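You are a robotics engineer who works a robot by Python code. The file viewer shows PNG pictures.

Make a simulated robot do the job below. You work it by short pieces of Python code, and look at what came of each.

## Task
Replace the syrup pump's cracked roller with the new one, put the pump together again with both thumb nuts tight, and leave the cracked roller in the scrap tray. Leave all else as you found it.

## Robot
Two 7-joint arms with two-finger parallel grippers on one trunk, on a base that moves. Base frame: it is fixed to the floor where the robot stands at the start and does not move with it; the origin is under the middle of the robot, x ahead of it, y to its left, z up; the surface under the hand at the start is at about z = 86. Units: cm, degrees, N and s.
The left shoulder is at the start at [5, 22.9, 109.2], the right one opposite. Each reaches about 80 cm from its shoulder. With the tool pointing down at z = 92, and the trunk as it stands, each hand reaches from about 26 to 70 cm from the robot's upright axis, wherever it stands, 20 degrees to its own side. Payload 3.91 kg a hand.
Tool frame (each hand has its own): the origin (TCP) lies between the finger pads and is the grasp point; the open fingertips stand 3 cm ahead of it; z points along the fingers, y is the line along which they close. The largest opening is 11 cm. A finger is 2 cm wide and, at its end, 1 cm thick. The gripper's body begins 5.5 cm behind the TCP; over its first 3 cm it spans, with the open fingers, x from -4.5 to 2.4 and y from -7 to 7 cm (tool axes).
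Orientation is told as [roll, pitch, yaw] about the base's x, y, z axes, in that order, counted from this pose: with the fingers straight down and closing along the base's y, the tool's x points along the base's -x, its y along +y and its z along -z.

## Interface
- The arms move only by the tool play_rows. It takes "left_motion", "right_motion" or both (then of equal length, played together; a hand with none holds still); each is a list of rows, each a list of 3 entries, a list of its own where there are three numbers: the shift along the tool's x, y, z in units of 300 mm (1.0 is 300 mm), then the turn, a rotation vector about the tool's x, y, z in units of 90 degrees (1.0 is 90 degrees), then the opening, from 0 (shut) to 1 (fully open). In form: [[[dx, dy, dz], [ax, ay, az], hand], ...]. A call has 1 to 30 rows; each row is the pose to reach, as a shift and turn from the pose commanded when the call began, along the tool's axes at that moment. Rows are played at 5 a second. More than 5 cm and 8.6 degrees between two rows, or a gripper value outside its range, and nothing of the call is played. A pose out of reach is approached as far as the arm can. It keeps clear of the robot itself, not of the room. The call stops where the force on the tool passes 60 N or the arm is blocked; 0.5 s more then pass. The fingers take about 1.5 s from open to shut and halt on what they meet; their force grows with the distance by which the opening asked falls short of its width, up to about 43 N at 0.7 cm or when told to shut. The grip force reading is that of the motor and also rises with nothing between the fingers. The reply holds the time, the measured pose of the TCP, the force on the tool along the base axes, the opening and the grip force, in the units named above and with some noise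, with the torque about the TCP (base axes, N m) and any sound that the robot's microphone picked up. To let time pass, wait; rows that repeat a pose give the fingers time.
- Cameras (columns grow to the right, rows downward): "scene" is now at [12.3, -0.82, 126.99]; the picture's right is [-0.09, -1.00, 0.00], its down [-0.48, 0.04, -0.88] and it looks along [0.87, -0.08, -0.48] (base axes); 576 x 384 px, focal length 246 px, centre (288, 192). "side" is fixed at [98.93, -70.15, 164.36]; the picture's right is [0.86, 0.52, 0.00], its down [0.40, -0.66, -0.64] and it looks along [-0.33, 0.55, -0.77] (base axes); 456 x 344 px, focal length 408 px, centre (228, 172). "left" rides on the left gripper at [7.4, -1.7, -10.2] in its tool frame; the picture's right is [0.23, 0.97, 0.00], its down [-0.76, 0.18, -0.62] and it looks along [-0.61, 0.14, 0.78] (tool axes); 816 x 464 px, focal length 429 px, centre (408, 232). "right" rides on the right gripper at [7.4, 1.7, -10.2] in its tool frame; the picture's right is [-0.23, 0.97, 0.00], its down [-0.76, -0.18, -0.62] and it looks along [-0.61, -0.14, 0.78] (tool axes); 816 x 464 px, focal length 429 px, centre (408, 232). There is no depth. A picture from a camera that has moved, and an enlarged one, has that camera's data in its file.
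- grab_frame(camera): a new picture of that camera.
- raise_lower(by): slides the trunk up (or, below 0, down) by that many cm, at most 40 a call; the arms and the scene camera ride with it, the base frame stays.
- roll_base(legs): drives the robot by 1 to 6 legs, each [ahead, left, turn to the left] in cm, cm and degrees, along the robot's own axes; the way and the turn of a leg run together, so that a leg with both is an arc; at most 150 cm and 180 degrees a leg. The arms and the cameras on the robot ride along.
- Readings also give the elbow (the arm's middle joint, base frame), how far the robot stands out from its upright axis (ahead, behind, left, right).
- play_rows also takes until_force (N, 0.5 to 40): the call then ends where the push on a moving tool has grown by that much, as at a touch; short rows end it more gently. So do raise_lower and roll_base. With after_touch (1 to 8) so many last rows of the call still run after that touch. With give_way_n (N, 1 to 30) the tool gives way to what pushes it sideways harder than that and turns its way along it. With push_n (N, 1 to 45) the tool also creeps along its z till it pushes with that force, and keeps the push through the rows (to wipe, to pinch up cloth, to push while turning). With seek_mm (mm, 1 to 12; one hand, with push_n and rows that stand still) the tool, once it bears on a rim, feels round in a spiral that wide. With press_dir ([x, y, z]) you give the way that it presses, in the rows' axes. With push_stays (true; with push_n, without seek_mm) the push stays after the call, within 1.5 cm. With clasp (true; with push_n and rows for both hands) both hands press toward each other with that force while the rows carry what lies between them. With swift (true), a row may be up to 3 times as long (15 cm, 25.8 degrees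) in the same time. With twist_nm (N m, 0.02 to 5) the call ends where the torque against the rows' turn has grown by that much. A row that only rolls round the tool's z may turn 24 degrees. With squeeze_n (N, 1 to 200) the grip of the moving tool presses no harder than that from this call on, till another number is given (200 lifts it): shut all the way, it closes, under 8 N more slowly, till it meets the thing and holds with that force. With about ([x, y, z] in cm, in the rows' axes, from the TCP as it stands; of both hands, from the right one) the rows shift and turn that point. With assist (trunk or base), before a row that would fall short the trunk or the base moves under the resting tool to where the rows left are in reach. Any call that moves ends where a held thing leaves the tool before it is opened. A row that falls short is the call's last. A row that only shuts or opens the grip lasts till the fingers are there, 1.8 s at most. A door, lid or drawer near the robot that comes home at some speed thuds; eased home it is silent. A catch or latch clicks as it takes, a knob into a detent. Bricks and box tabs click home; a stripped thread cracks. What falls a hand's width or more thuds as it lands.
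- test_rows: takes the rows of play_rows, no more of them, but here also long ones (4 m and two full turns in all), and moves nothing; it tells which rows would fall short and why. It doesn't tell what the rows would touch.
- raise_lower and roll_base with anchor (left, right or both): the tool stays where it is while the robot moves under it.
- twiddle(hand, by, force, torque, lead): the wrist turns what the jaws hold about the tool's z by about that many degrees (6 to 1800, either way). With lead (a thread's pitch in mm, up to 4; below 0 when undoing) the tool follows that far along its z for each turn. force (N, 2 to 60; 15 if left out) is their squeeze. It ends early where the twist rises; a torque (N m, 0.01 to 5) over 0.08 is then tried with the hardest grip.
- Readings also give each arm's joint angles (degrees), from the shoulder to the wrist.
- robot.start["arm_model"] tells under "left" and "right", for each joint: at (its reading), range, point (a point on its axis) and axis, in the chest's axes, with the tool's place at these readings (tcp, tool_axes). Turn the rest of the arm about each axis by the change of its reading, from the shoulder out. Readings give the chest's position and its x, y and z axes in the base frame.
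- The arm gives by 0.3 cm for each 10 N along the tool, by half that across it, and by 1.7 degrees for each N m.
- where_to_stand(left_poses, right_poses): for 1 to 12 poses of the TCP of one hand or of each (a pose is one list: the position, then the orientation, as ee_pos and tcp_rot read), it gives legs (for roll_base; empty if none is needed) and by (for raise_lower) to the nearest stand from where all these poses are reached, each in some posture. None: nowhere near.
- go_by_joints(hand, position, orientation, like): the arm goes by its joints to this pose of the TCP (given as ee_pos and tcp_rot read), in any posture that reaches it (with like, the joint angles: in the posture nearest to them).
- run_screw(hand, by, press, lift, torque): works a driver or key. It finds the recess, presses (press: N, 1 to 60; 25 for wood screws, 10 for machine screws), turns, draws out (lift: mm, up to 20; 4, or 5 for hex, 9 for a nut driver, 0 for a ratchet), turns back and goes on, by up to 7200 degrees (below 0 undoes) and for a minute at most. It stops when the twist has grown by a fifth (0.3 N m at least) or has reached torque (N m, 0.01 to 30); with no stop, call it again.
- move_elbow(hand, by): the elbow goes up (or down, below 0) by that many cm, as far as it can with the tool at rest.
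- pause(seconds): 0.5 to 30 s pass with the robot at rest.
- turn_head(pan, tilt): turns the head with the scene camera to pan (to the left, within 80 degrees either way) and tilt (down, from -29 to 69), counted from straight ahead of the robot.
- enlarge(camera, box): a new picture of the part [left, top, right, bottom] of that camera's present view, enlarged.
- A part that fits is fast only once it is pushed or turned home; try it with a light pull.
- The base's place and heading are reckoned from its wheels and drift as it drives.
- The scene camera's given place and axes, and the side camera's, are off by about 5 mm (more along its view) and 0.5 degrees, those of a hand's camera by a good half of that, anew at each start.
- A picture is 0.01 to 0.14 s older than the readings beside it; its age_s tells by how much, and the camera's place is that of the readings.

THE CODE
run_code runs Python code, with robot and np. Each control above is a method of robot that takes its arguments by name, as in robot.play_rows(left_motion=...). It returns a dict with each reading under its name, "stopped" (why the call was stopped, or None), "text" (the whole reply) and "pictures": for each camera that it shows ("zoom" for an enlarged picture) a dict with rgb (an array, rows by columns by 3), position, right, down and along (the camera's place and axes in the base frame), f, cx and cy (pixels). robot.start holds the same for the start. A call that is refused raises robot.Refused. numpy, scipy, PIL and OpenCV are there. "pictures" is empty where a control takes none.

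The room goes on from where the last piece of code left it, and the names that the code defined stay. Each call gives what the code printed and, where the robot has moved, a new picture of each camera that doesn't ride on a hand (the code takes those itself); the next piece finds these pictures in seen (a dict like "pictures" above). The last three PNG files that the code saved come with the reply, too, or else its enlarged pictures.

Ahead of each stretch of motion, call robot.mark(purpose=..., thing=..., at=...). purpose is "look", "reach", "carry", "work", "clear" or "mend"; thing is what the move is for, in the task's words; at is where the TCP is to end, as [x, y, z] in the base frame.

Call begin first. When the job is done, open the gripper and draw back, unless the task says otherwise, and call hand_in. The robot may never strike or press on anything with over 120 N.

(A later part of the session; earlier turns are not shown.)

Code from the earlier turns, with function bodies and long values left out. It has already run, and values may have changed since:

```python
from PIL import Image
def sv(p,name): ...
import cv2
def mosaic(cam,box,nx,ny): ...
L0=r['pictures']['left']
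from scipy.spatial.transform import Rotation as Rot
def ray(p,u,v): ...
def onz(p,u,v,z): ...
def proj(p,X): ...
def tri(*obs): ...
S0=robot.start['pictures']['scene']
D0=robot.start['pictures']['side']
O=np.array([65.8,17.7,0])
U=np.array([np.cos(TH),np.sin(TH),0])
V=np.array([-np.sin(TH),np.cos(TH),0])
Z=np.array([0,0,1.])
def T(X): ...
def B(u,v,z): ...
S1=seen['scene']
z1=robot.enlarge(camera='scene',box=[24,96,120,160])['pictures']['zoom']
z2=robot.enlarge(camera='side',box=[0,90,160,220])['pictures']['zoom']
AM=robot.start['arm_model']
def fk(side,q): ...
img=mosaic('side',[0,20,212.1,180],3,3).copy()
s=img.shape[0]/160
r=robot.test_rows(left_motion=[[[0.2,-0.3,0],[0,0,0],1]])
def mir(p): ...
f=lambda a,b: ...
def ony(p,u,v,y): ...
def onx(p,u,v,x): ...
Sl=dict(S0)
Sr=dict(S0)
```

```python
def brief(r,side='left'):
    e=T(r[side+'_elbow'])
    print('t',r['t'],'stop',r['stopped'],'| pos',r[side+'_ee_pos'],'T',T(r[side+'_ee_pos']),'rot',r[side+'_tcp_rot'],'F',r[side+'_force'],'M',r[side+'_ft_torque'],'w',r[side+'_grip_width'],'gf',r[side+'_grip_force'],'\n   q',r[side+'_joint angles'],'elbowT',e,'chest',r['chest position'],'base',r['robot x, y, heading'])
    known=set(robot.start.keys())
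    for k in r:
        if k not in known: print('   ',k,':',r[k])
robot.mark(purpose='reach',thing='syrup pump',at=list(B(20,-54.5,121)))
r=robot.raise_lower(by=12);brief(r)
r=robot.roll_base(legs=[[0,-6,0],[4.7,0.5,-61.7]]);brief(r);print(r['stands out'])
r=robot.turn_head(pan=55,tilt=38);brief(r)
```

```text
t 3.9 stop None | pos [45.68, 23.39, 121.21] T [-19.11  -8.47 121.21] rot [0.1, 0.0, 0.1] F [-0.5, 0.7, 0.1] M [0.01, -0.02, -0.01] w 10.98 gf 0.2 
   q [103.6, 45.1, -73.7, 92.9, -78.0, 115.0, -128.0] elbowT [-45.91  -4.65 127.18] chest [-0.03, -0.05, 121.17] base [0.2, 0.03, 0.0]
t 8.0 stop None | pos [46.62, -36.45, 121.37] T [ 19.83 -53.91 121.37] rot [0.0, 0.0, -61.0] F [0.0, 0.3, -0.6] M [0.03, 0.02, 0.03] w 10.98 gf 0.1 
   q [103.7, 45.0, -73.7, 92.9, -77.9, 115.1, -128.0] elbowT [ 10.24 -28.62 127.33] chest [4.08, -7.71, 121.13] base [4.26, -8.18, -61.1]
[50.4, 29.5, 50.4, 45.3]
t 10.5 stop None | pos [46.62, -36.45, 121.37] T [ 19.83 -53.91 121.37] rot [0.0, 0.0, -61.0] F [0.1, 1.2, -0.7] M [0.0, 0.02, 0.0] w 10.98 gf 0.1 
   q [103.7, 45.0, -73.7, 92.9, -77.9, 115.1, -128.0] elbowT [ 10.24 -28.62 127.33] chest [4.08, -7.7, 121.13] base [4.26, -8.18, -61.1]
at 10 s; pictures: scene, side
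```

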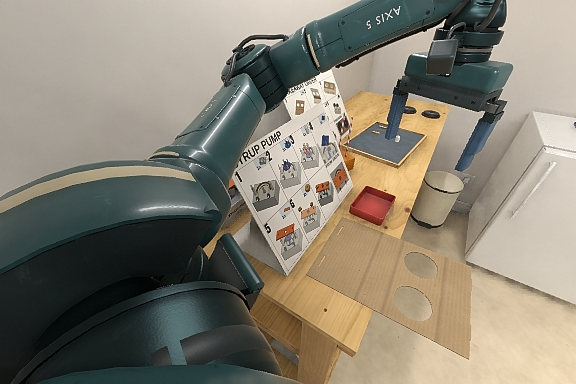

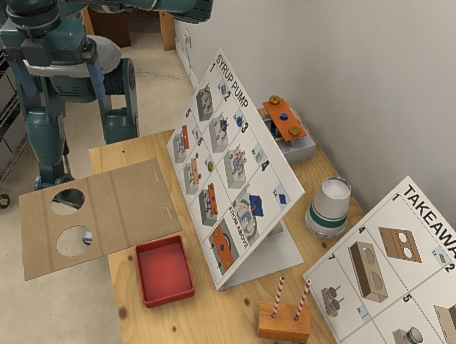

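```python
from scipy.optimize import least_squares
R0m=np.diag([-1.,1,-1])
def Rof(rpy): return Rot.from_euler('xyz',rpy,degrees=True).as_matrix()@R0m
def rpyof(R): return Rot.from_matrix(R@R0m.T).as_euler('xyz',degrees=True)
last=r
def chest(r): return np.array(r['chest position']),np.array(r['chest axes']).T
def fkw(side,q,r=None):
    c,Rc=chest(r or last);p,R,pts=fk(side,q);return c+Rc@p,Rc@R,c+pts@Rc.T
print(last['chest axes'],fkw('left',last['left_joint angles'])[0])
def ik(side,p,R,ez,q0,r=None):
    rg=np.array(AM[side]['range'])
    def res(q):
        a,b,pts=fkw(side,q,r)
        return np.r_[a-p,np.degrees(Rot.from_matrix(b@R.T).as_rotvec())*.5,0.05*(pts[3][2]-ez),1e-4*(q-q0)]
    s=least_squares(res,np.clip(q0,rg[:,0]+.1,rg[:,1]-.1),bounds=(rg[:,0],rg[:,1]))
    return s.x,np.linalg.norm(s.fun[:6]),T(fkw(side,s.x,r)[2][3])
Y0=-39.7
q0=np.array(last['left_joint angles'])
for n,P in [('A',(10.2,-9.2,99.3)),('B',(21.8,-9.2,99.3)),('park',(3.5,-6,89)),('park2',(3.5,-16,89)),('front',(5,-48,89))]:
    for ez in [105,115,125,135]:
        q,e,el=ik('left',B(*P),Rof([0,0,Y0]),ez,q0);print(n,ez,q.round(0),round(e,2),el)
```

```text
[[0.4829, -0.8757, 0.0], [0.8757, 0.4829, 0.0], [0.0, 0.0, 1.0]] [ 46.6  -36.36 121.3 ]
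A 105 [  94.  118.  -97.  103.  -94.   87. -172.] 0.91 [-19.75  -8.47 119.89]
A 115 [  89.  118.  -95.  103.  -92.   85. -172.] 0.87 [-19.65  -8.44 121.2 ]
A 125 [  83.  118.  -92.  103.  -89.   82. -172.] 0.86 [-19.49  -8.47 122.65]
A 135 [  77.  118.  -89.  103.  -87.   79. -172.] 0.89 [-19.25  -8.56 124.06]
B 105 [  97.   97. -101.   81.  -92.   85. -172.] 1.84 [ -8.69  -9.92 120.53]
B 115 [  89.   97.  -94.   81.  -91.   84. -172.] 1.83 [ -8.65  -9.93 121.02]
B 125 [  81.   97.  -87.   81.  -90.   83. -172.] 1.83 [ -8.6   -9.94 121.52]
B 135 [  72.   97.  -80.   81.  -88.   82. -172.] 1.84 [ -8.55  -9.97 122.03]
park 105 [  69.  120. -107.  105.  -92.   53. -172.] 2.3 [-20.52  -8.83 125.72]
park 115 [  66.  120. -106.  105.  -91.   52. -172.] 2.29 [-20.18  -8.89 126.21]
park 125 [  64.  120. -105.  105.  -90.   51. -172.] 2.29 [-19.83  -8.95 126.68]
park 135 [  62.  120. -104.  105.  -89.   49. -172.] 2.29 [-19.47  -9.02 127.14]
park2 105 [ 128.  140. -127.  119. -119.   96. -172.] 0.01 [-26.4  -13.57 106.05]
park2 115 [ 106.  129. -123.  119. -109.   78. -164.] 0.0 [-25.07  -9.8  115.  ]
park2 125 [  71.  120. -107.  119.  -98.   56. -158.] 0.0 [-20.2   -8.71 125.  ]
park2 135 [   8.  120.  -71.  119.  -80.   25. -159.] 0.0 [ -9.42 -13.11 134.99]
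front 105 [  22.   57.  -44.  133. -124.   98. -100.] 0.0 [ -1.57 -18.81 105.  ]
front 115 [  66.   66.  -94.  133. -116.   78.  -88.] 0.0 [  4.1  -18.77 115.  ]
front 125 [ 106.   55. -141.  133. -110.   57.  -79.] 0.0 [  8.05 -23.39 125.  ]
front 135 [ 111.   51. -147.  133. -109.   52.  -76.] 0.02 [  8.61 -25.01 127.03]
at 10 s; pictures: none, as the robot has not moved
```

```python
from scipy.ndimage import gaussian_filter1d
class St: pass
C=St()
def sync(r,w=None):
    global last
    last=r;C.p=np.array(r['left_ee_pos'],float);C.e=np.array(r['left_tcp_rot'],float)
    if w is not None:C.w=w
sync(last,11.0)
def mkrows(P):
    Rc=Rof(C.e);rows=[]
    for x in P:
        d=Rc.T@(x[:3]-C.p)/30;a=Rot.from_matrix(Rc.T@Rof(x[3:6])).as_rotvec(degrees=True)/90
        rows.append([[float(v) for v in d],[float(v) for v in a],float(np.clip(x[6]/11,0,1))])
    return rows
def play(P,quiet=False,**kw):
    global last
    P=np.array(P,float)
    for i in range(0,len(P),30):
        Q=P[i:i+30];r=robot.play_rows(left_motion=mkrows(Q),**kw);last=r
        if r['stopped']:
            sync(r,Q[-1][6]);brief(r);return r
        C.p=Q[-1][:3].copy();C.e=Q[-1][3:6].copy();C.w=Q[-1][6]
    if not quiet:brief(r)
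    return r
def cur(): return np.r_[C.p,C.e,C.w]
def W(u,v,z,yaw,w,roll=0,pitch=0): return np.r_[B(u,v,z),roll,pitch,yaw+Y0,w]
def path(wps,step=3.5,astep=7.5,smooth=1.5):
    K=np.array([cur()]+[np.array(w,float) for w in wps])
    d=np.diff(K,axis=0)
    L=np.maximum(np.maximum(np.linalg.norm(d[:,:3],axis=1)/step,np.linalg.norm(d[:,3:6],axis=1)/astep),1e-3)
    S=np.r_[0,np.cumsum(L)];n=int(np.ceil(S[-1]));pad=2 if (smooth and n>2) else 0
    s=np.r_[np.zeros(pad),np.linspace(0,S[-1],n+1),np.full(pad,S[-1])]
    P=np.stack([np.interp(s,S,K[:,k]) for k in range(7)],1)
    if pad:
        Q=P.copy();Q[1:-1]=(P[:-2]+2*P[1:-1]+P[2:])/4;P=Q[1:-1]
    return P[1:]
def go(wps,step=3.5,astep=7.5,smooth=1,**kw): return play(path(wps,step,astep,smooth),**kw)
PIC={}
def snap(name,box=None,cam='left',file=None):
    r=robot.enlarge(camera=cam,box=[float(b) for b in box]) if box is not None else robot.grab_frame(camera=cam)
    p=dict(r['pictures']['zoom' if box is not None else cam]);p['tp']=np.array(last['left_ee_pos']);p['te']=np.array(last['left_tcp_rot']);p['cam']=cam
    PIC[name]=p
    if file:sv(p,file)
    return p
P=path([W(10.2,-12,121.3,15,5),W(10.2,-10,112,20,4.5)])
print(len(P),robot.test_rows(left_motion=mkrows(P))['text'])
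robot.mark(purpose='reach',thing='near thumb nut',at=list(B(10.2,-9.2,99.4)))
r=play(P)
snap('a1',file='a.png')
```

```text
18 left hand would fall short: row 9, 10, 11, 12, 13, 14, 15, 16, 17, 18 (row 9: joint 1, 6 at its end (1 is at the shoulder); short by 2.8 cm and 2.0 degrees; another posture of the arm reaches the last pose; with assist the robot looks for a place from which the rows are in reach)
t 12.8 stop None | pos [57.19, -15.55, 121.31] T [ 14.61 -31.08 121.31] rot [0.0, -0.1, -41.0] F [-0.5, 0.0, 0.2] M [0.02, 0.01, 0.0] w 7.32 gf 0.1 
   q [170.2, 80.8, -139.9, 108.2, -70.4, 114.9, -133.3] elbowT [ -4.63 -12.25 127.17] chest [4.1, -7.82, 121.06] base [4.26, -8.19, -61.1]
    left hand out of reach, approached as far as the arm can : row 9 (row 9: joint 1, 6 at its end (1 is at the shoulder); short by 2.6 cm and 2.0 degrees)
    left joints allow a turn about the tool's z of : [30.0, -300.0]
at 13 s; pictures: scene, side, a.png
```

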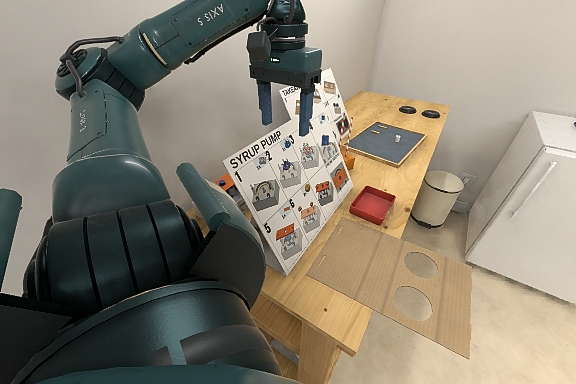

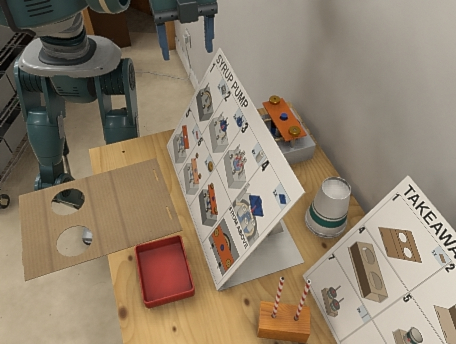

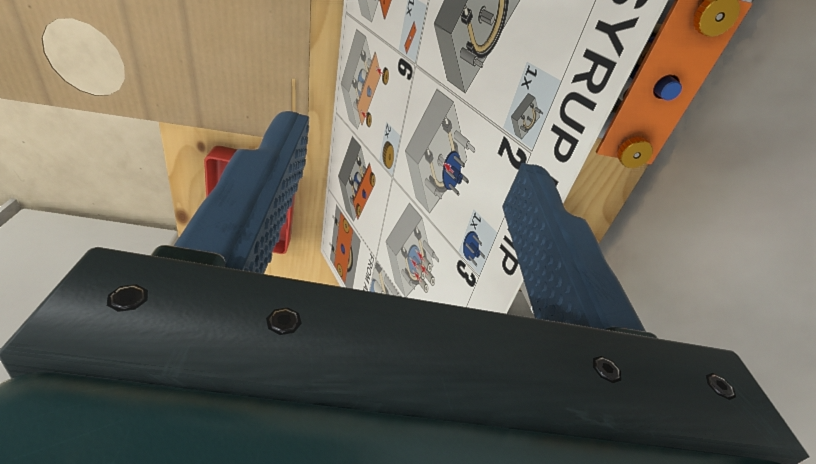

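```python
def leg_to(u,v,h,frm=None):
    x,y,hd=frm if frm is not None else last['robot x, y, heading']
    d=B(u,v,0)[:2]-[x,y];th=np.radians(h+Y0-hd);a=np.radians(hd)+th/2
    k=1 if abs(th)<1e-6 else (th/2)/np.sin(th/2)
    return [float(k*(d[0]*np.cos(a)+d[1]*np.sin(a))),float(k*(-d[0]*np.sin(a)+d[1]*np.cos(a))),float(np.degrees(th))]
lg=leg_to(-23,-61.8,18);print(lg)
robot.mark(purpose='mend',thing='stand for the syrup pump',at=list(B(-5.5,-11,121)))
r=robot.roll_base(legs=[lg]);sync(r,7.3);brief(r)
def ok(P):
    t=robot.test_rows(left_motion=mkrows(P[:30]))['text']
    if 'every row' not in t:print(t);return False
    return True
P=path([W(6,-11,117,30,5),W(10.2,-10,112,25,4.5)])
print(ok(P))
```

```text
[8.041476741968285, -2.3843168592396378, 39.4]
t 18.9 stop stopped in leg 1: the robot was blocked (the scanner: something stands in the base's way); the commanded pose is now the measured one | pos [57.03, 5.57, 121.34] T [  1.   -14.93 121.34] rot [0.1, 0.0, -12.3] F [-0.1, 0.3, 0.3] M [-0.03, 0.01, 0.02] w 7.32 gf 0.0 
   q [170.1, 80.8, -139.8, 108.3, -70.4, 115.0, -133.2] elbowT [-25.12  -7.73 126.91] chest [6.68, -13.17, 121.07] base [6.45, -13.16, -32.1]
    stops so far : 1
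    stopped in leg 1 : the robot was blocked (the scanner: something stands in the base's way); the commanded pose is now the measured one
True
at 19 s; pictures: scene, side
```

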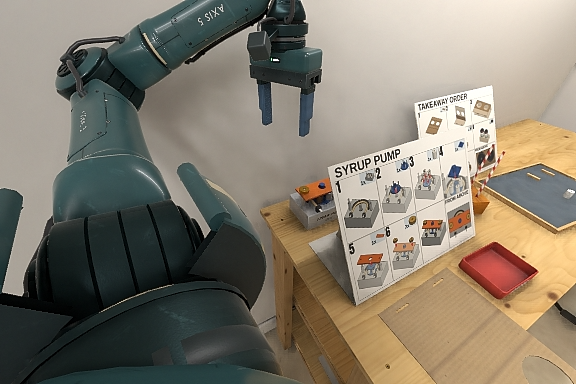

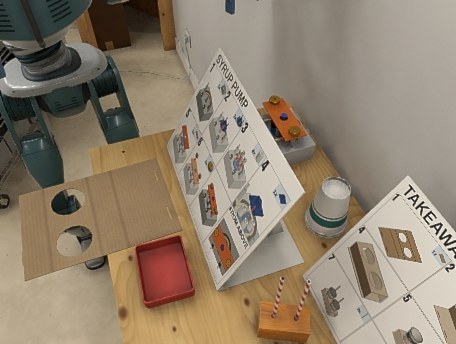

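```python
print(T([6.45,-13.16,0]))
q0=np.array([90,70,-90,100,-90,90,-140.])
for n,P_,yw in [('A',(10.2,-9.2,99.3),25),('B',(21.8,-9.2,99.3),25),('park',(3.3,-6,89),25),('park2',(3.3,-16,89),25),('front',(5,-48,89),90)]:
    for ez in [105,115,125]:
        q,e,el=ik('left',B(*P_),Rof([0,0,Y0+yw]),ez,q0);print(n,ez,q.round(0),round(e,2),el)
seq=np.array([W(6,-11,117,30,5),W(10.2,-10,112,25,4.5),W(10.2,-9.2,99.3,95,4.5),W(10.2,-9.2,102,95,4.5),W(3.3,-6,100,25,4.5),W(3.3,-6,89,25,4.5),W(3.3,-8,102,25,4.5),W(21.8,-9.2,99.3,95,4.5),W(3.3,-11,100,25,4.5),W(3.3,-11,89,25,4.5),W(3.3,-11,102,25,4.5),W(16,-9.2,99,180,4.5),W(16,-9.2,120,180,4.5),W(5,-48,120,90,4.5),W(5,-48,89,90,4.5)])
print(ok(seq))
if ok(P):
    robot.mark(purpose='reach',thing='near thumb nut',at=list(B(10.2,-9.2,99.4)))
    r=play(P)
    snap('a2',file='a.png');snap('s2',[180,0,380,151],'side','b.png')
```

```text
[-25.95 -61.65   0.  ]
A 105 [  27.   56.   -5.   94. -121.  115. -156.] 0.01 [-17.38 -11.45 106.54]
A 115 [  43.   74.  -38.   94. -101.   97. -149.] 0.0 [-19.66  -7.97 115.  ]
A 125 [ 124.   75. -136.   94.  -82.   77. -148.] 0.0 [-19.07  -7.7  125.  ]
B 105 [  53.   35.  -10.   63. -148.  115. -171.] 0.01 [ -4.73 -17.91 107.14]
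B 115 [  69.   53.  -58.   63. -108.   97. -157.] 0.0 [ -7.94 -12.1  115.  ]
B 125 [ 104.   53. -122.   63.  -73.   76. -157.] 0.0 [ -7.37 -12.04 125.  ]
park 105 [  -3.   58.   10.   95. -121.   98. -163.] 0.0 [-26.07 -11.68 105.  ]
park 115 [  -2.   80.  -12.   95. -102.   77. -155.] 0.0 [-25.88  -7.77 115.  ]
park 125 [ 120.   85. -147.   95.  -90.   63. -153.] 0.01 [-23.5   -7.1  121.57]
park2 105 [  -4.   59.    1.  112. -120.   98. -143.] 0.0 [-26.3 -11.7 105. ]
park2 115 [  10.   80.  -28.  112. -107.   78. -135.] 0.0 [-24.74  -7.71 115.  ]
park2 125 [ 118.   81. -147.  112.  -97.   62. -131.] 0.0 [-21.54  -7.21 122.47]
front 105 [  52.   34.  -77.  122. -121.   98.  -15.] 0.0 [ -4.62 -19.68 105.  ]
front 115 [  78.   34. -104.  122. -110.   78.   -6.] 0.0 [  0.11 -19.18 115.  ]
front 125 [ 100.   24. -128.  122. -101.   56.    1.] 0.0 [  3.25 -23.27 125.  ]
True
t 20.8 stop None | pos [67.26, 3.63, 111.84] T [ 10.11  -9.89 111.84] rot [0.0, 0.0, -14.7] F [-0.2, -0.4, 0.0] M [-0.01, 0.0, -0.04] w 4.41 gf 0.1 
   q [133.0, 74.8, -124.5, 92.4, -79.3, 96.9, -147.3] elbowT [-19.41  -7.84 126.93] chest [6.68, -13.17, 121.09] base [6.45, -13.16, -32.1]
    left joints allow a turn about the tool's z of : [20.0, -320.0]
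    stops so far : 1
at 21 s; pictures: scene, side, a.png, b.png
```

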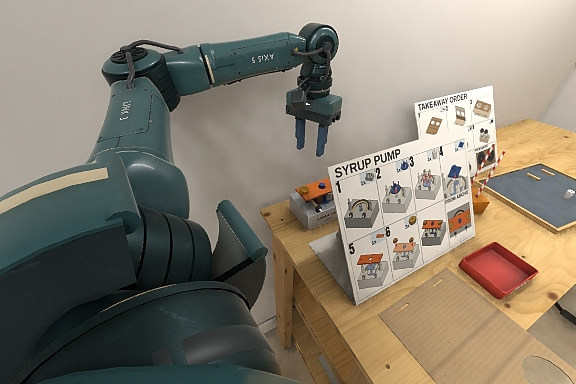

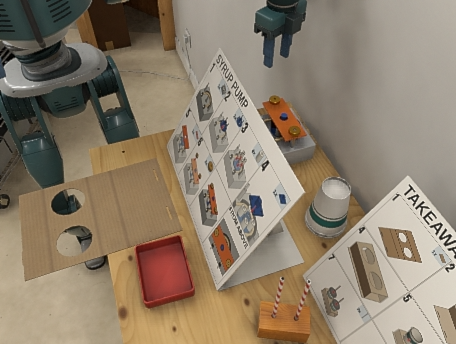

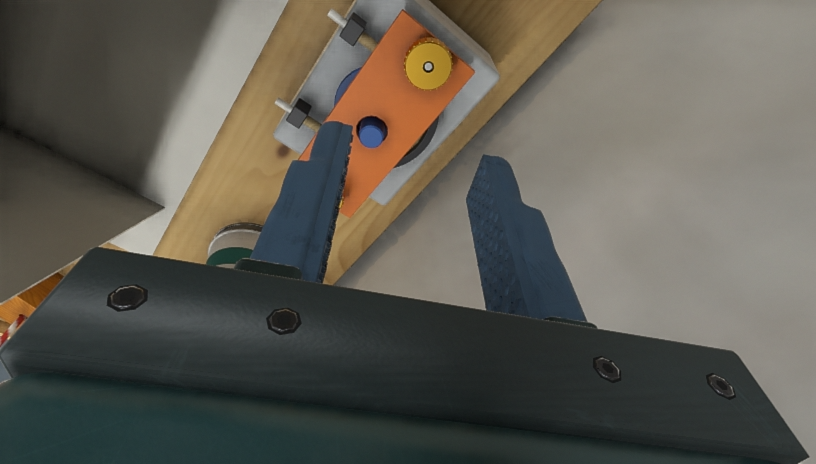

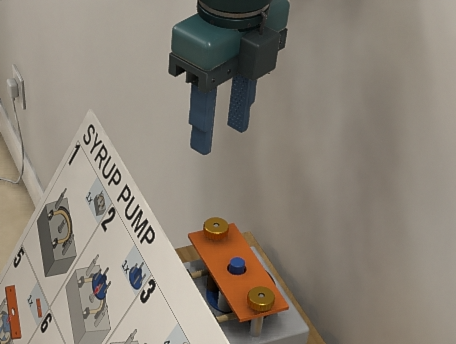

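```python
from scipy.ndimage import map_coordinates, gaussian_filter
CAL=np.zeros(6)
def cal(p,c=None):
    if p.get('cam')!='left':return p
    c=CAL if c is None else c
    Rt=Rof(p['te']);dR=Rot.from_rotvec(Rt@np.radians(c[3:6])).as_matrix();q=dict(p)
    q['position']=np.array(p['position'])+Rt@c[:3]
    for k in['right','down','along']:q[k]=dR@np.array(p[k])
    q['cam']='cal';return q
def zoom_at(name,X,half,cam='left',file=None):
    p=cal(snap('_',None,cam));uv=proj(p,X);h,w=p['rgb'].shape[:2]
    dist=(np.array(X)-p['position'])@p['along'];hh=min(max(half*p['f']/dist,h/12),h/2);hw=hh*w/h
    cx=np.clip(uv[0],hw,w-hw);cy=np.clip(uv[1],hh,h-hh)
    return snap(name,[round(cx-hw),round(cy-hh),round(cx+hw),round(cy+hh)],cam,file)
def samp(p,X,sig=0):
    uv=proj(p,X)-0.5;im=np.asarray(p['rgb'],float)
    if sig:im=gaussian_filter(im,(sig,sig,0))
    return np.stack([map_coordinates(im[...,k],[uv[...,1],uv[...,0]],order=1,mode='constant') for k in range(3)],-1)
def ortho(p,u,v,z,half,n=600,circ=[],grid=0.5):
    p=cal(p);a=(np.arange(n)+.5)/n*2*half-half;uu,vv=np.meshgrid(u+a,v-a)
    X=O+uu[...,None]*U+vv[...,None]*V+z*Z;im=samp(p,X).astype(np.uint8).copy();k=n/2/half
    for g in np.arange(np.ceil((u-half)/grid)*grid,u+half,grid):
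        x=int((g-u+half)*k);cv2.line(im,(x,0),(x,10),(0,255,0));cv2.putText(im,f'{g:.1f}',(x-14,22),0,.4,(0,255,0))
    for g in np.arange(np.ceil((v-half)/grid)*grid,v+half,grid):
        y=int((v+half-g)*k);cv2.line(im,(0,y),(10,y),(0,255,0));cv2.putText(im,f'{g:.1f}',(12,y+4),0,.4,(0,255,0))
    for cu,cv,cr in circ:
        for t in np.linspace(0,2*np.pi,37):
            cv2.circle(im,(int((cu+cr*np.cos(t)-u+half)*k),int((v+half-cv-cr*np.sin(t))*k)),1,(255,0,255),-1)
    return im
def fitc(p,u,v,z,r,win=0.08,sign=0,fixr=False,it=3,arc=None):
    p=cal(p);t=np.linspace(0,2*np.pi,72,endpoint=False) if arc is None else np.radians(np.linspace(arc[0],arc[1],60))
    for i in range(it):
        rr=r+np.linspace(-win,win,61)
        X=O+(u+np.outer(np.cos(t),rr))[...,None]*U+(v+np.outer(np.sin(t),rr))[...,None]*V+z*Z
        g=np.gradient(samp(p,X,1.2),axis=1)
        g=np.linalg.norm(g,axis=2) if sign==0 else sign*g.sum(2)
        k=gaussian_filter1d(g,1.5,axis=1).argmax(1);pu=u+rr[k]*np.cos(t);pv=v+rr[k]*np.sin(t)
        s=least_squares(lambda x:np.hypot(pu-x[0],pv-x[1])-(r if fixr else x[2]),[u,v,r],loss='cauchy',f_scale=0.01)
        u,v=s.x[:2];r=r if fixr else s.x[2];win=max(win*.7,0.03)
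    return np.array([u,v,r,np.median(abs(s.fun))])
def show(ims,file='a.png'): Image.fromarray(np.hstack(ims)).save(file)
np.set_printoptions(precision=3)
a=T(onz(PIC['a2'],428.5,66.5,97.6));print(a)
zoom_at('A1',B(*a),2.0);zoom_at('K1',B(a[0]+5.8,a[1],97.2),2.0)
zoom_at('g1',B(8,-11,119),11,'scene','b.png');zoom_at('g2',B(10,-10,114),8,'side','c.png')
show([ortho(PIC['A1'],a[0],a[1],97.6,1.6),ortho(PIC['K1'],a[0]+5.8,a[1],97.2,1.6)])
```

```text
[ 9.533 -9.037 97.6  ]
at 21 s; pictures: b.png, c.png, a.png
```

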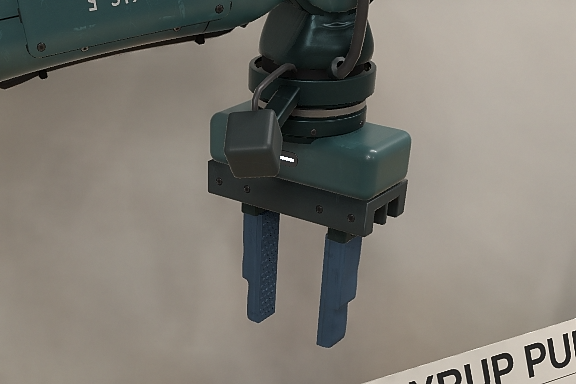

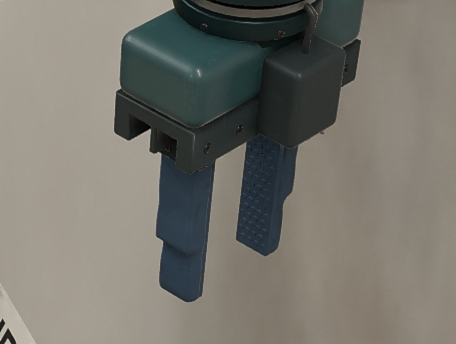

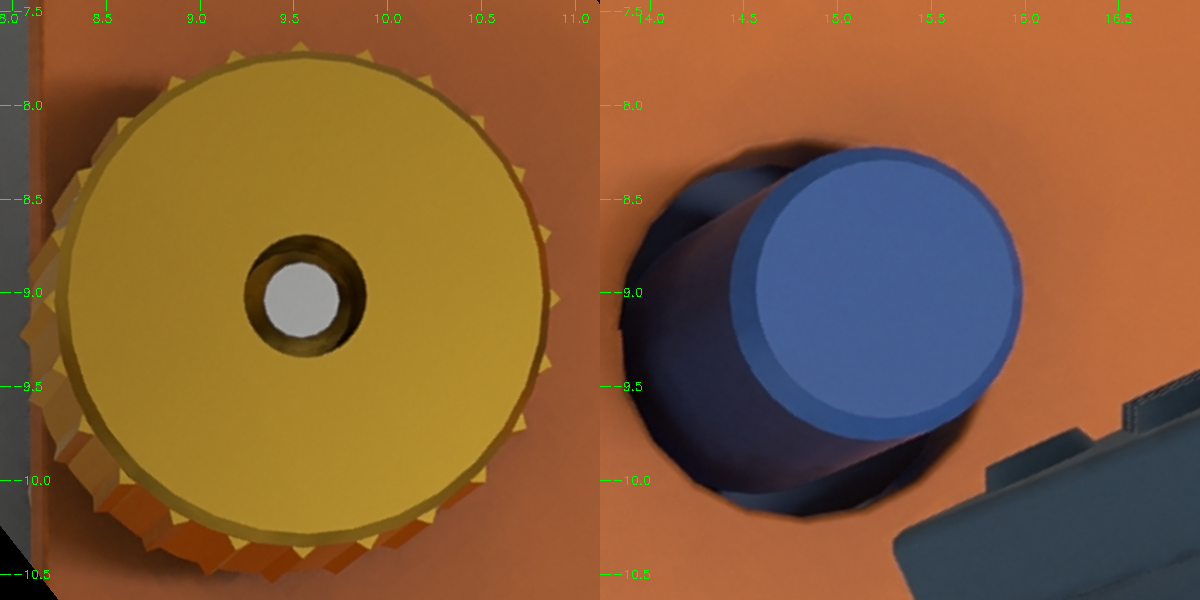

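```python
OBS=[]
def obs(feat,name,u,v,z,r,**kw):
    p=PIC[name];f=fitc(p,u,v,z,r,**kw);uv=proj(cal(p),B(f[0],f[1],z))
    OBS[:]=[o for o in OBS if not(o[0]==feat and o[1]==name)];OBS.append((feat,name,uv));print(feat,name,f);return f
obs('A','A1',9.56,-9.02,97.6,0.325,win=0.04);obs('K','K1',15.25,-8.98,97.2,0.69,win=0.03)
r=robot.move_elbow(hand='left',by=-10);last=r;brief(r)
r=go([W(9.6,-9.1,106.5,62,4.4)])
zoom_at('A2',B(9.56,-9.02,97.6),2.0);zoom_at('K2',B(15.25,-9,97.2),2.0);snap('a3',file='b.png')
show([ortho(PIC['A2'],9.56,-9.02,97.6,1.8),ortho(PIC['K2'],15.25,-9,97.2,1.8)])
```

```text
A A1 [ 9.561 -9.017  0.327  0.001]
K K1 [15.277 -8.967  0.707  0.007]
t 23.0 stop None | pos [67.27, 3.62, 111.88] T [ 10.125  -9.894 111.88 ] rot [0.0, 0.1, -14.7] F [-0.4, 0.3, -0.2] M [0.01, 0.01, 0.04] w 4.41 gf 0.1 
   q [67.8, 72.7, -43.9, 92.3, -95.9, 115.1, -146.6] elbowT [-17.004  -8.073 118.7  ] chest [6.69, -13.18, 121.06] base [6.45, -13.16, -32.1]
    stops so far : 1
t 24.8 stop None | pos [67.36, 4.6, 106.44] T [  9.568  -9.083 106.44 ] rot [0.1, 0.1, 22.4] F [0.0, -0.8, 0.7] M [-0.02, 0.02, 0.02] w 4.41 gf 0.0 
   q [62.2, 77.1, -49.1, 94.1, -95.1, 104.1, -111.0] elbowT [-19.445  -7.435 118.18 ] chest [6.68, -13.17, 121.06] base [6.45, -13.16, -32.1]
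    left joints allow a turn about the tool's z of : [60.0, -280.0]
    stops so far : 1
at 25 s; pictures: scene, side, b.png, a.png
```

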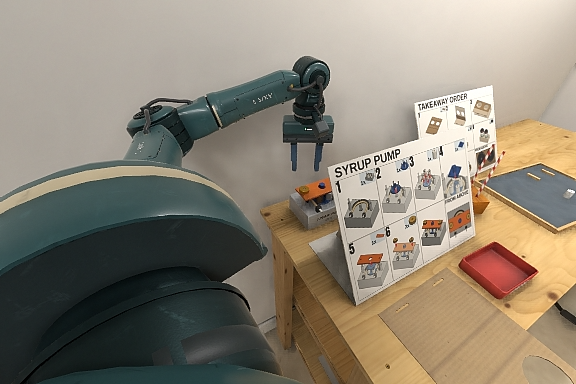

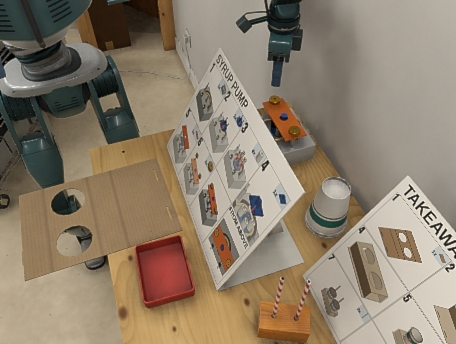

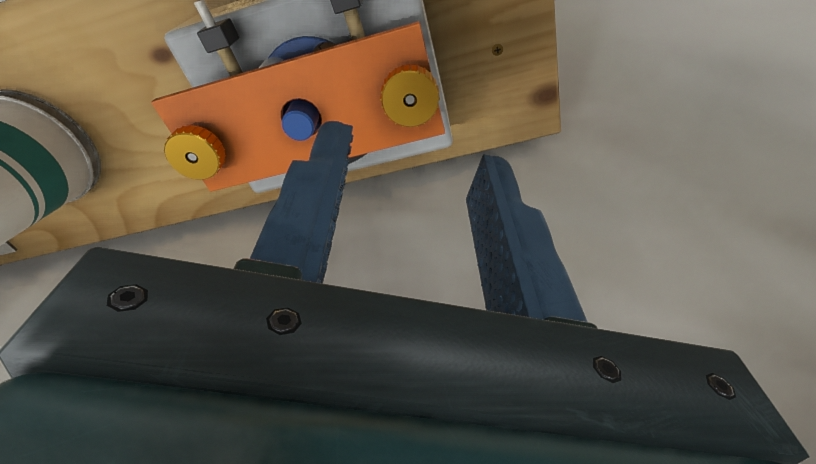

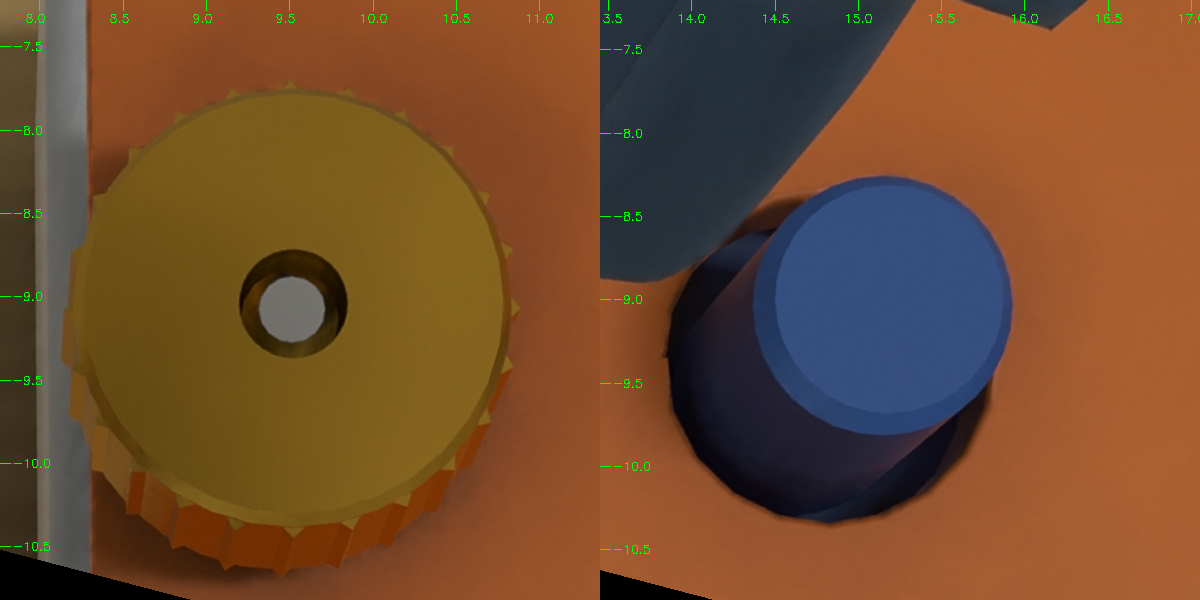

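```python
obs('A','A2',9.52,-9.04,97.6,0.325,win=0.04);obs('K','K2',15.18,-9.0,97.2,0.69,win=0.03)
b=T(onz(PIC['a3'],191.5,157.5,97.6));print(b)
zoom_at('B2',B(*b),2.0);obs('B','B2',b[0],b[1],97.6,0.325,win=0.06,sign=1)
OBS+= [('A','a1',np.array([719.5,16.5])),('B','a1',np.array([637,155.5]))]
def rough(f): return tri(*[(cal(PIC[n]),*uv) for g,n,uv in OBS if g==f])
for f_ in 'AKB':X,e=rough(f_);print(f_,T(X),e)
print('cover corners',[ (T(x[0]),x[1]) for x in [tri((PIC['a2'],402.5,10.5),(PIC['a3'],418.5,24)),tri((PIC['a2'],475,70.5),(PIC['a3'],445,132.5)),tri((PIC['a2'],350,217),(PIC['a3'],210,191))]])
print('table corner',T(onz(PIC['a3'],561,132,86)),T(onz(PIC['a3'],553,0,86)),T(onz(PIC['a3'],0,265,86)),'screw',T(onz(PIC['a3'],497,49.5,86)))
print('card top',T(onz(PIC['a1'],672,0,112.7)),T(onz(PIC['a1'],520,290,112.7)))
print('gusset tip',T(onz(PIC['a2'],164,207,86.3)),'foot edge',T(onz(PIC['a2'],288,0,86.3)))
zoom_at('g1',B(8,-14,114),9,'side','b.png');zoom_at('g2',B(11,-9,95),4,'scene','c.png')
show([ortho(PIC['B2'],b[0],b[1],97.6,1.8)])
```

```text
A A2 [ 9.52  -9.043  0.326  0.001]
K K2 [15.202 -8.976  0.702  0.007]
[20.835 -8.977 97.6  ]
B B2 [20.837 -8.958  0.325  0.001]
A [ 9.617 -8.946 97.328] [0.01  0.071 0.065]
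K [15.173 -9.019 97.365] [0.032 0.032]
B [21.308 -8.678 97.033] [0.077 0.077]
cover corners [(array([  8.429, -11.747,  96.107]), array([0.001, 0.001])), (array([ 8.337, -6.339, 96.05 ]), array([0.006, 0.006])), (array([22.031, -6.238, 96.121]), array([0.006, 0.006]))]
table corner [-0.027  0.753 86.   ] [ 0.115 -8.694 86.   ] [53.384  1.182 86.   ] screw [ 3.971 -6.579 86.   ]
card top [  8.409 -21.796 112.7  ] [ 25.103 -21.696 112.7  ]
gusset tip [ 39.437 -18.672  86.3  ] foot edge [ 14.744 -17.794  86.3  ]
at 25 s; pictures: b.png, c.png, a.png
```

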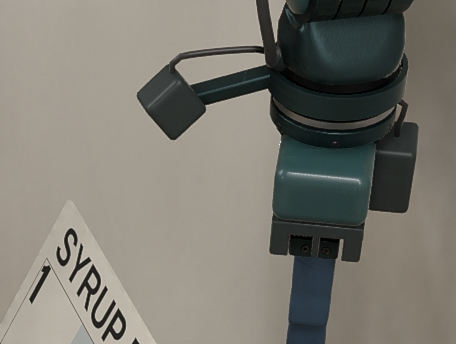

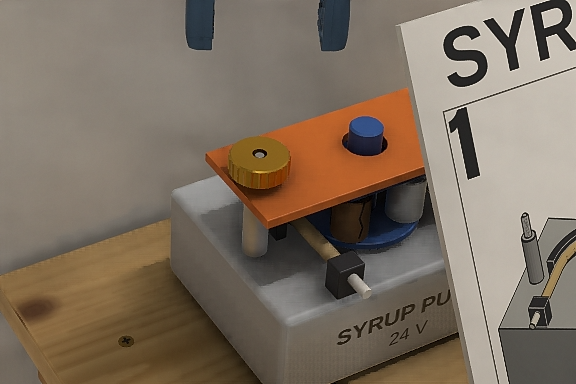

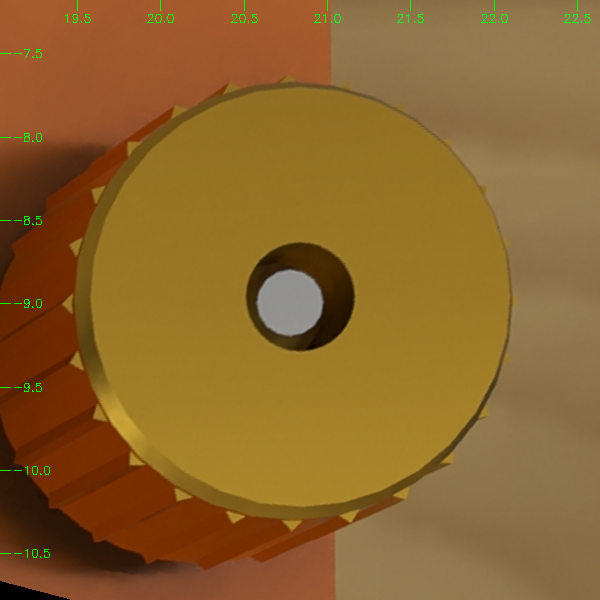

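```python
OBS[:]=[o for o in OBS if o[1]!='a1']
r=go([W(9.55,-9.03,101.6,100,3.8)])
zoom_at('A3',B(9.55,-9.03,97.6),2.0);zoom_at('K3',B(15.2,-9,97.3),2.0);zoom_at('B3',B(20.85,-8.96,97.6),2.0);snap('a4',file='b.png')
show([ortho(PIC['A3'],9.55,-9.03,97.6,1.8,500),ortho(PIC['K3'],15.2,-9,97.3,1.8,500),ortho(PIC['B3'],20.85,-8.96,97.6,1.8,500)])
```

```text
t 26.7 stop None | pos [67.33, 4.77, 101.57] T [  9.436  -8.971 101.57 ] rot [0.1, -0.3, 60.4] F [-0.4, 0.1, 0.4] M [-0.02, -0.03, 0.02] w 3.8 gf 0.1 
   q [55.5, 78.1, -50.8, 94.9, -96.5, 96.0, -73.1] elbowT [-20.201  -7.166 117.84 ] chest [6.68, -13.17, 121.06] base [6.45, -13.16, -32.1]
    left joints allow a turn about the tool's z of : [90.0, -240.0]
    stops so far : 1
at 27 s; pictures: scene, side, b.png, a.png
```

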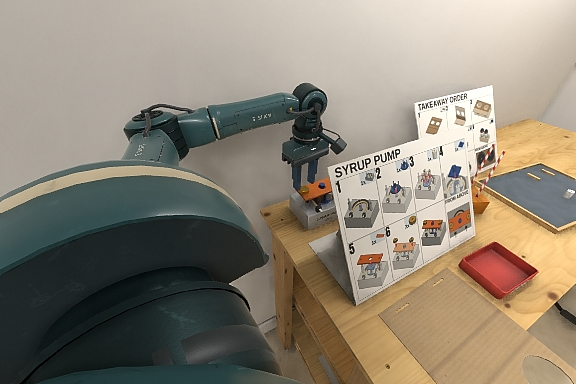

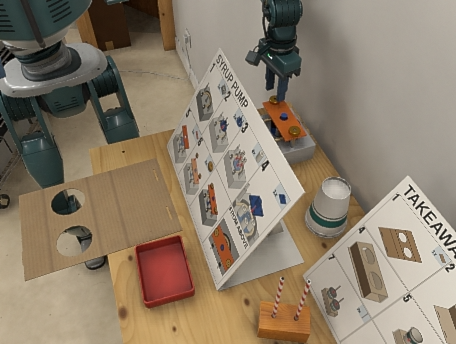

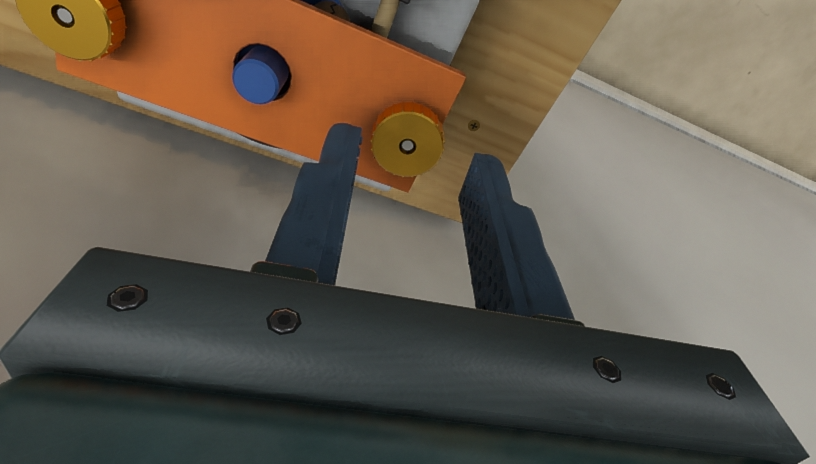

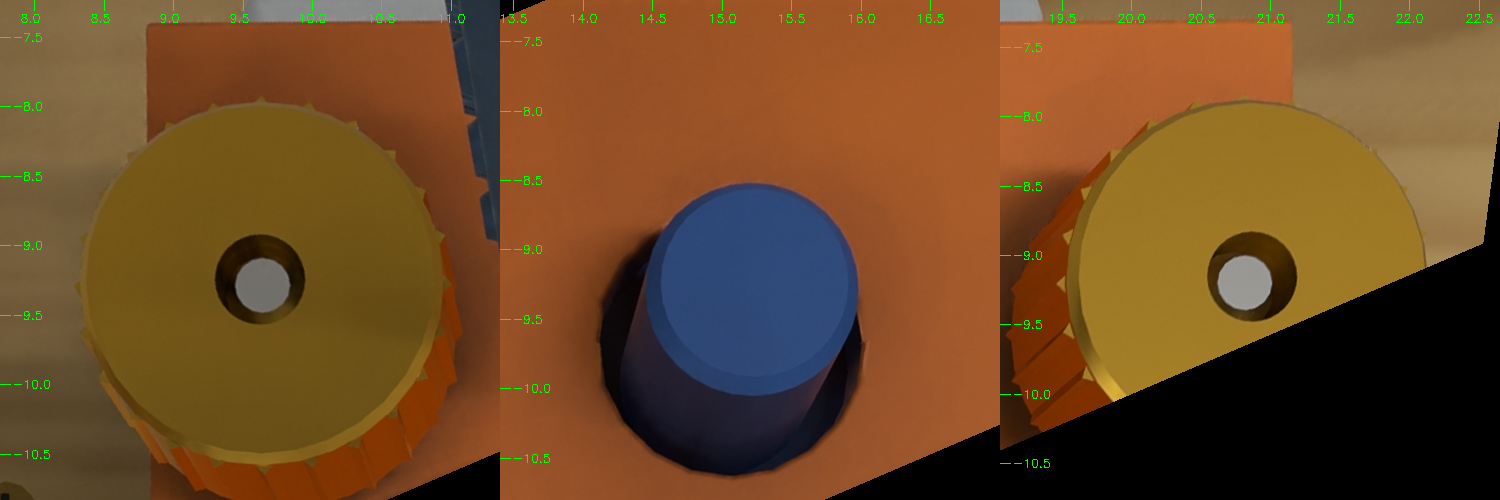

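```python
obs('A','A3',9.62,-9.24,97.6,0.325,win=0.04);obs('K','K3',15.23,-9.22,97.3,0.68,win=0.03);obs('B','B3',20.87,-9.15,97.6,0.325,win=0.04)
def bundle(OB=None,ret=False):
    OB=OB or OBS
    fs=sorted({o[0] for o in OB if sum(q[0]==o[0] for q in OB)>1})
    x0=np.r_[CAL,np.concatenate([tri(*[(cal(PIC[n]),*uv) for g,n,uv in OB if g==f])[0] for f in fs])]
    def res(x):
        out=[x[:3]/0.25,x[3:6]/0.25]
        for f,n,uv in OB:
            if f not in fs:continue
            X=x[6+3*fs.index(f):9+3*fs.index(f)];o,d=ray(cal(PIC[n],x[:6]),*uv)
            out.append(np.cross(X-o,d)/0.012)
        for a_,b_ in [('A','B'),('sA','sB')]:
            if a_ in fs and b_ in fs:out.append([(x[8+3*fs.index(a_)]-x[8+3*fs.index(b_)])/0.01])
        return np.concatenate(out)
    s=least_squares(res,x0);sd=np.sqrt(np.diag(np.linalg.inv(s.jac.T@s.jac)))
    print('cal',s.x[:6],'sd',sd[:6],'rms',np.sqrt(np.mean(s.fun[6:]**2))*0.012)
    for i,f in enumerate(fs):print(f,T(s.x[6+3*i:9+3*i]),sd[6+3*i:9+3*i])
    return s.x[:6]
c=bundle()
p=snap('f',[300,100,546,240]);im=np.array(p['rgb']).astype(np.uint8).copy();Rt=Rof(p['te'])
for cc,col in [(np.zeros(6),(255,0,0)),(c,(0,255,0))]:
    for sy in(-1,1):
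        pts=[[1,sy*1.9,-2],[1,sy*1.9,3],[-1,sy*1.9,3],[-1,sy*1.9,-2]]
        uv=proj(cal(p,cc),p['tp']+np.array(pts)@Rt.T);cv2.polylines(im,[uv.astype(np.int32)],False,col,1)
Image.fromarray(im).save('a.png')
print(Rt.T@(p['position']-p['tp']))
```

```text
A A3 [ 9.623 -9.243  0.324  0.001]
K K3 [15.243 -9.211  0.694  0.008]
B B3 [20.865 -9.152  0.323  0.001]
cal [-0.194 -0.301  0.089 -0.651  0.451  0.158] sd [0.106 0.076 0.249 0.175 0.193 0.244] rms 0.015037154694165384
A [ 9.674 -8.923 97.053] [0.029 0.029 0.276]
B [21.161 -8.907 97.051] [0.083 0.072 0.276]
K [15.442 -8.913 96.689] [0.061 0.041 0.295]
[  7.454  -1.809 -10.202]
at 27 s; pictures: a.png
```

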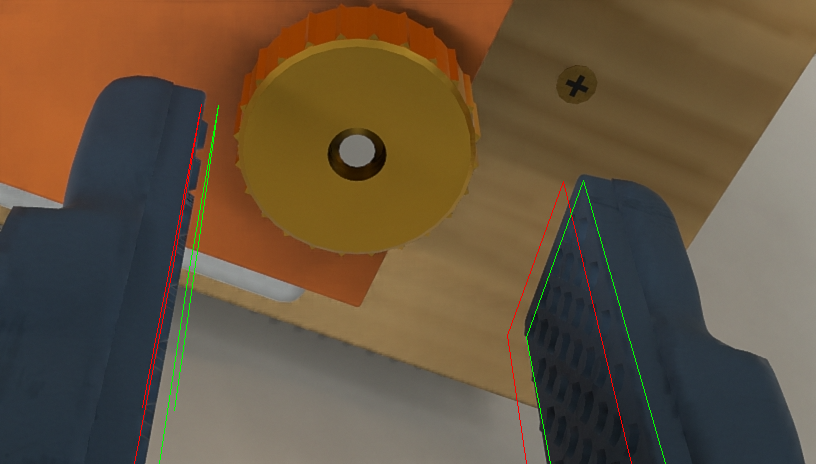

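```python
Rt0=Rof(robot.start['left_tcp_rot']);
def camR(p):
    M=np.array([p['right'],p['down'],p['along']]).T;u_,_,v_=np.linalg.svd(M);return u_@v_
print(Rt0.T@(L0['position']-np.array(robot.start['left_ee_pos'])),(Rt0.T@camR(L0)).T)
for n in ['a1','a2','A1','K1','A2','a3','B2','A3','K3','B3','a4','f']:
    p=PIC[n];Rt=Rof(p['te']);print(n,p['position'],Rt.T@(p['position']-p['tp']),Rot.from_matrix(Rt.T@camR(p)@(Rt0.T@camR(L0)).T).as_rotvec(degrees=True),p['age_s'])
def crop(p,u,v,h=20,k=10):
    u=int(u);v=int(v);im=cv2.resize(np.array(p['rgb']).astype(np.uint8)[v-h:v+h,u-h:u+h],None,fx=k,fy=k,interpolation=cv2.INTER_CUBIC)
    im=np.clip((im/255.)**.7*255,0,255).astype(np.uint8)
    st=10 if h<=40 else 20
    for a in range(0,2*h,st):
        cv2.line(im,(a*k,0),(a*k,8),(0,255,0));cv2.putText(im,str(u-h+a),(a*k,20),0,.4,(0,255,0));cv2.line(im,(0,a*k),(8,a*k),(0,255,0));cv2.putText(im,str(v-h+a),(10,a*k+4),0,.4,(0,255,0))
    return im
Image.fromarray(np.vstack([np.hstack([crop(L0,250,105),crop(L0,570,180),crop(L0,550,215)]),np.hstack([crop(PIC['f'],200,110,40,5),crop(PIC['f'],580,190,40,5),crop(PIC['f'],530,330,40,5)])])).save('a.png')
```

```text
[  7.283  -1.669 -10.433] [[ 0.227  0.974  0.003]
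 [-0.762  0.179 -0.623]
 [-0.607  0.139  0.782]]
a1 [ 50.47 -11.99 131.55] [  7.389  -1.722 -10.253] [-0.157 -0.047  0.067] 0.03
a2 [ 59.64   3.72 122.14] [  7.393  -1.847 -10.3  ] [-0.138  0.038 -0.042] 0.031
A1 [ 59.64   3.72 122.14] [  7.393  -1.847 -10.3  ] [-0.138  0.038 -0.042] 0.031
K1 [ 59.64   3.72 122.14] [  7.393  -1.847 -10.3  ] [-0.138  0.038 -0.042] 0.031
A2 [ 61.31   0.21 116.72] [  7.284  -1.735 -10.27 ] [-0.048 -0.026 -0.106] 0.029
a3 [ 61.31   0.21 116.72] [  7.284  -1.735 -10.27 ] [-0.048 -0.026 -0.106] 0.029
B2 [ 61.31   0.21 116.72] [  7.284  -1.735 -10.27 ] [-0.048 -0.026 -0.106] 0.029
A3 [ 65.21  -2.66 111.73] [  7.454  -1.809 -10.202] [-0.223 -0.021 -0.012] 0.045
K3 [ 65.21  -2.66 111.73] [  7.454  -1.809 -10.202] [-0.223 -0.021 -0.012] 0.045
B3 [ 65.21  -2.66 111.73] [  7.454  -1.809 -10.202] [-0.223 -0.021 -0.012] 0.045
a4 [ 65.21  -2.66 111.73] [  7.454  -1.809 -10.202] [-0.223 -0.021 -0.012] 0.045
f [ 65.21  -2.66 111.73] [  7.454  -1.809 -10.202] [-0.223 -0.021 -0.012] 0.045
at 27 s; pictures: a.png
```

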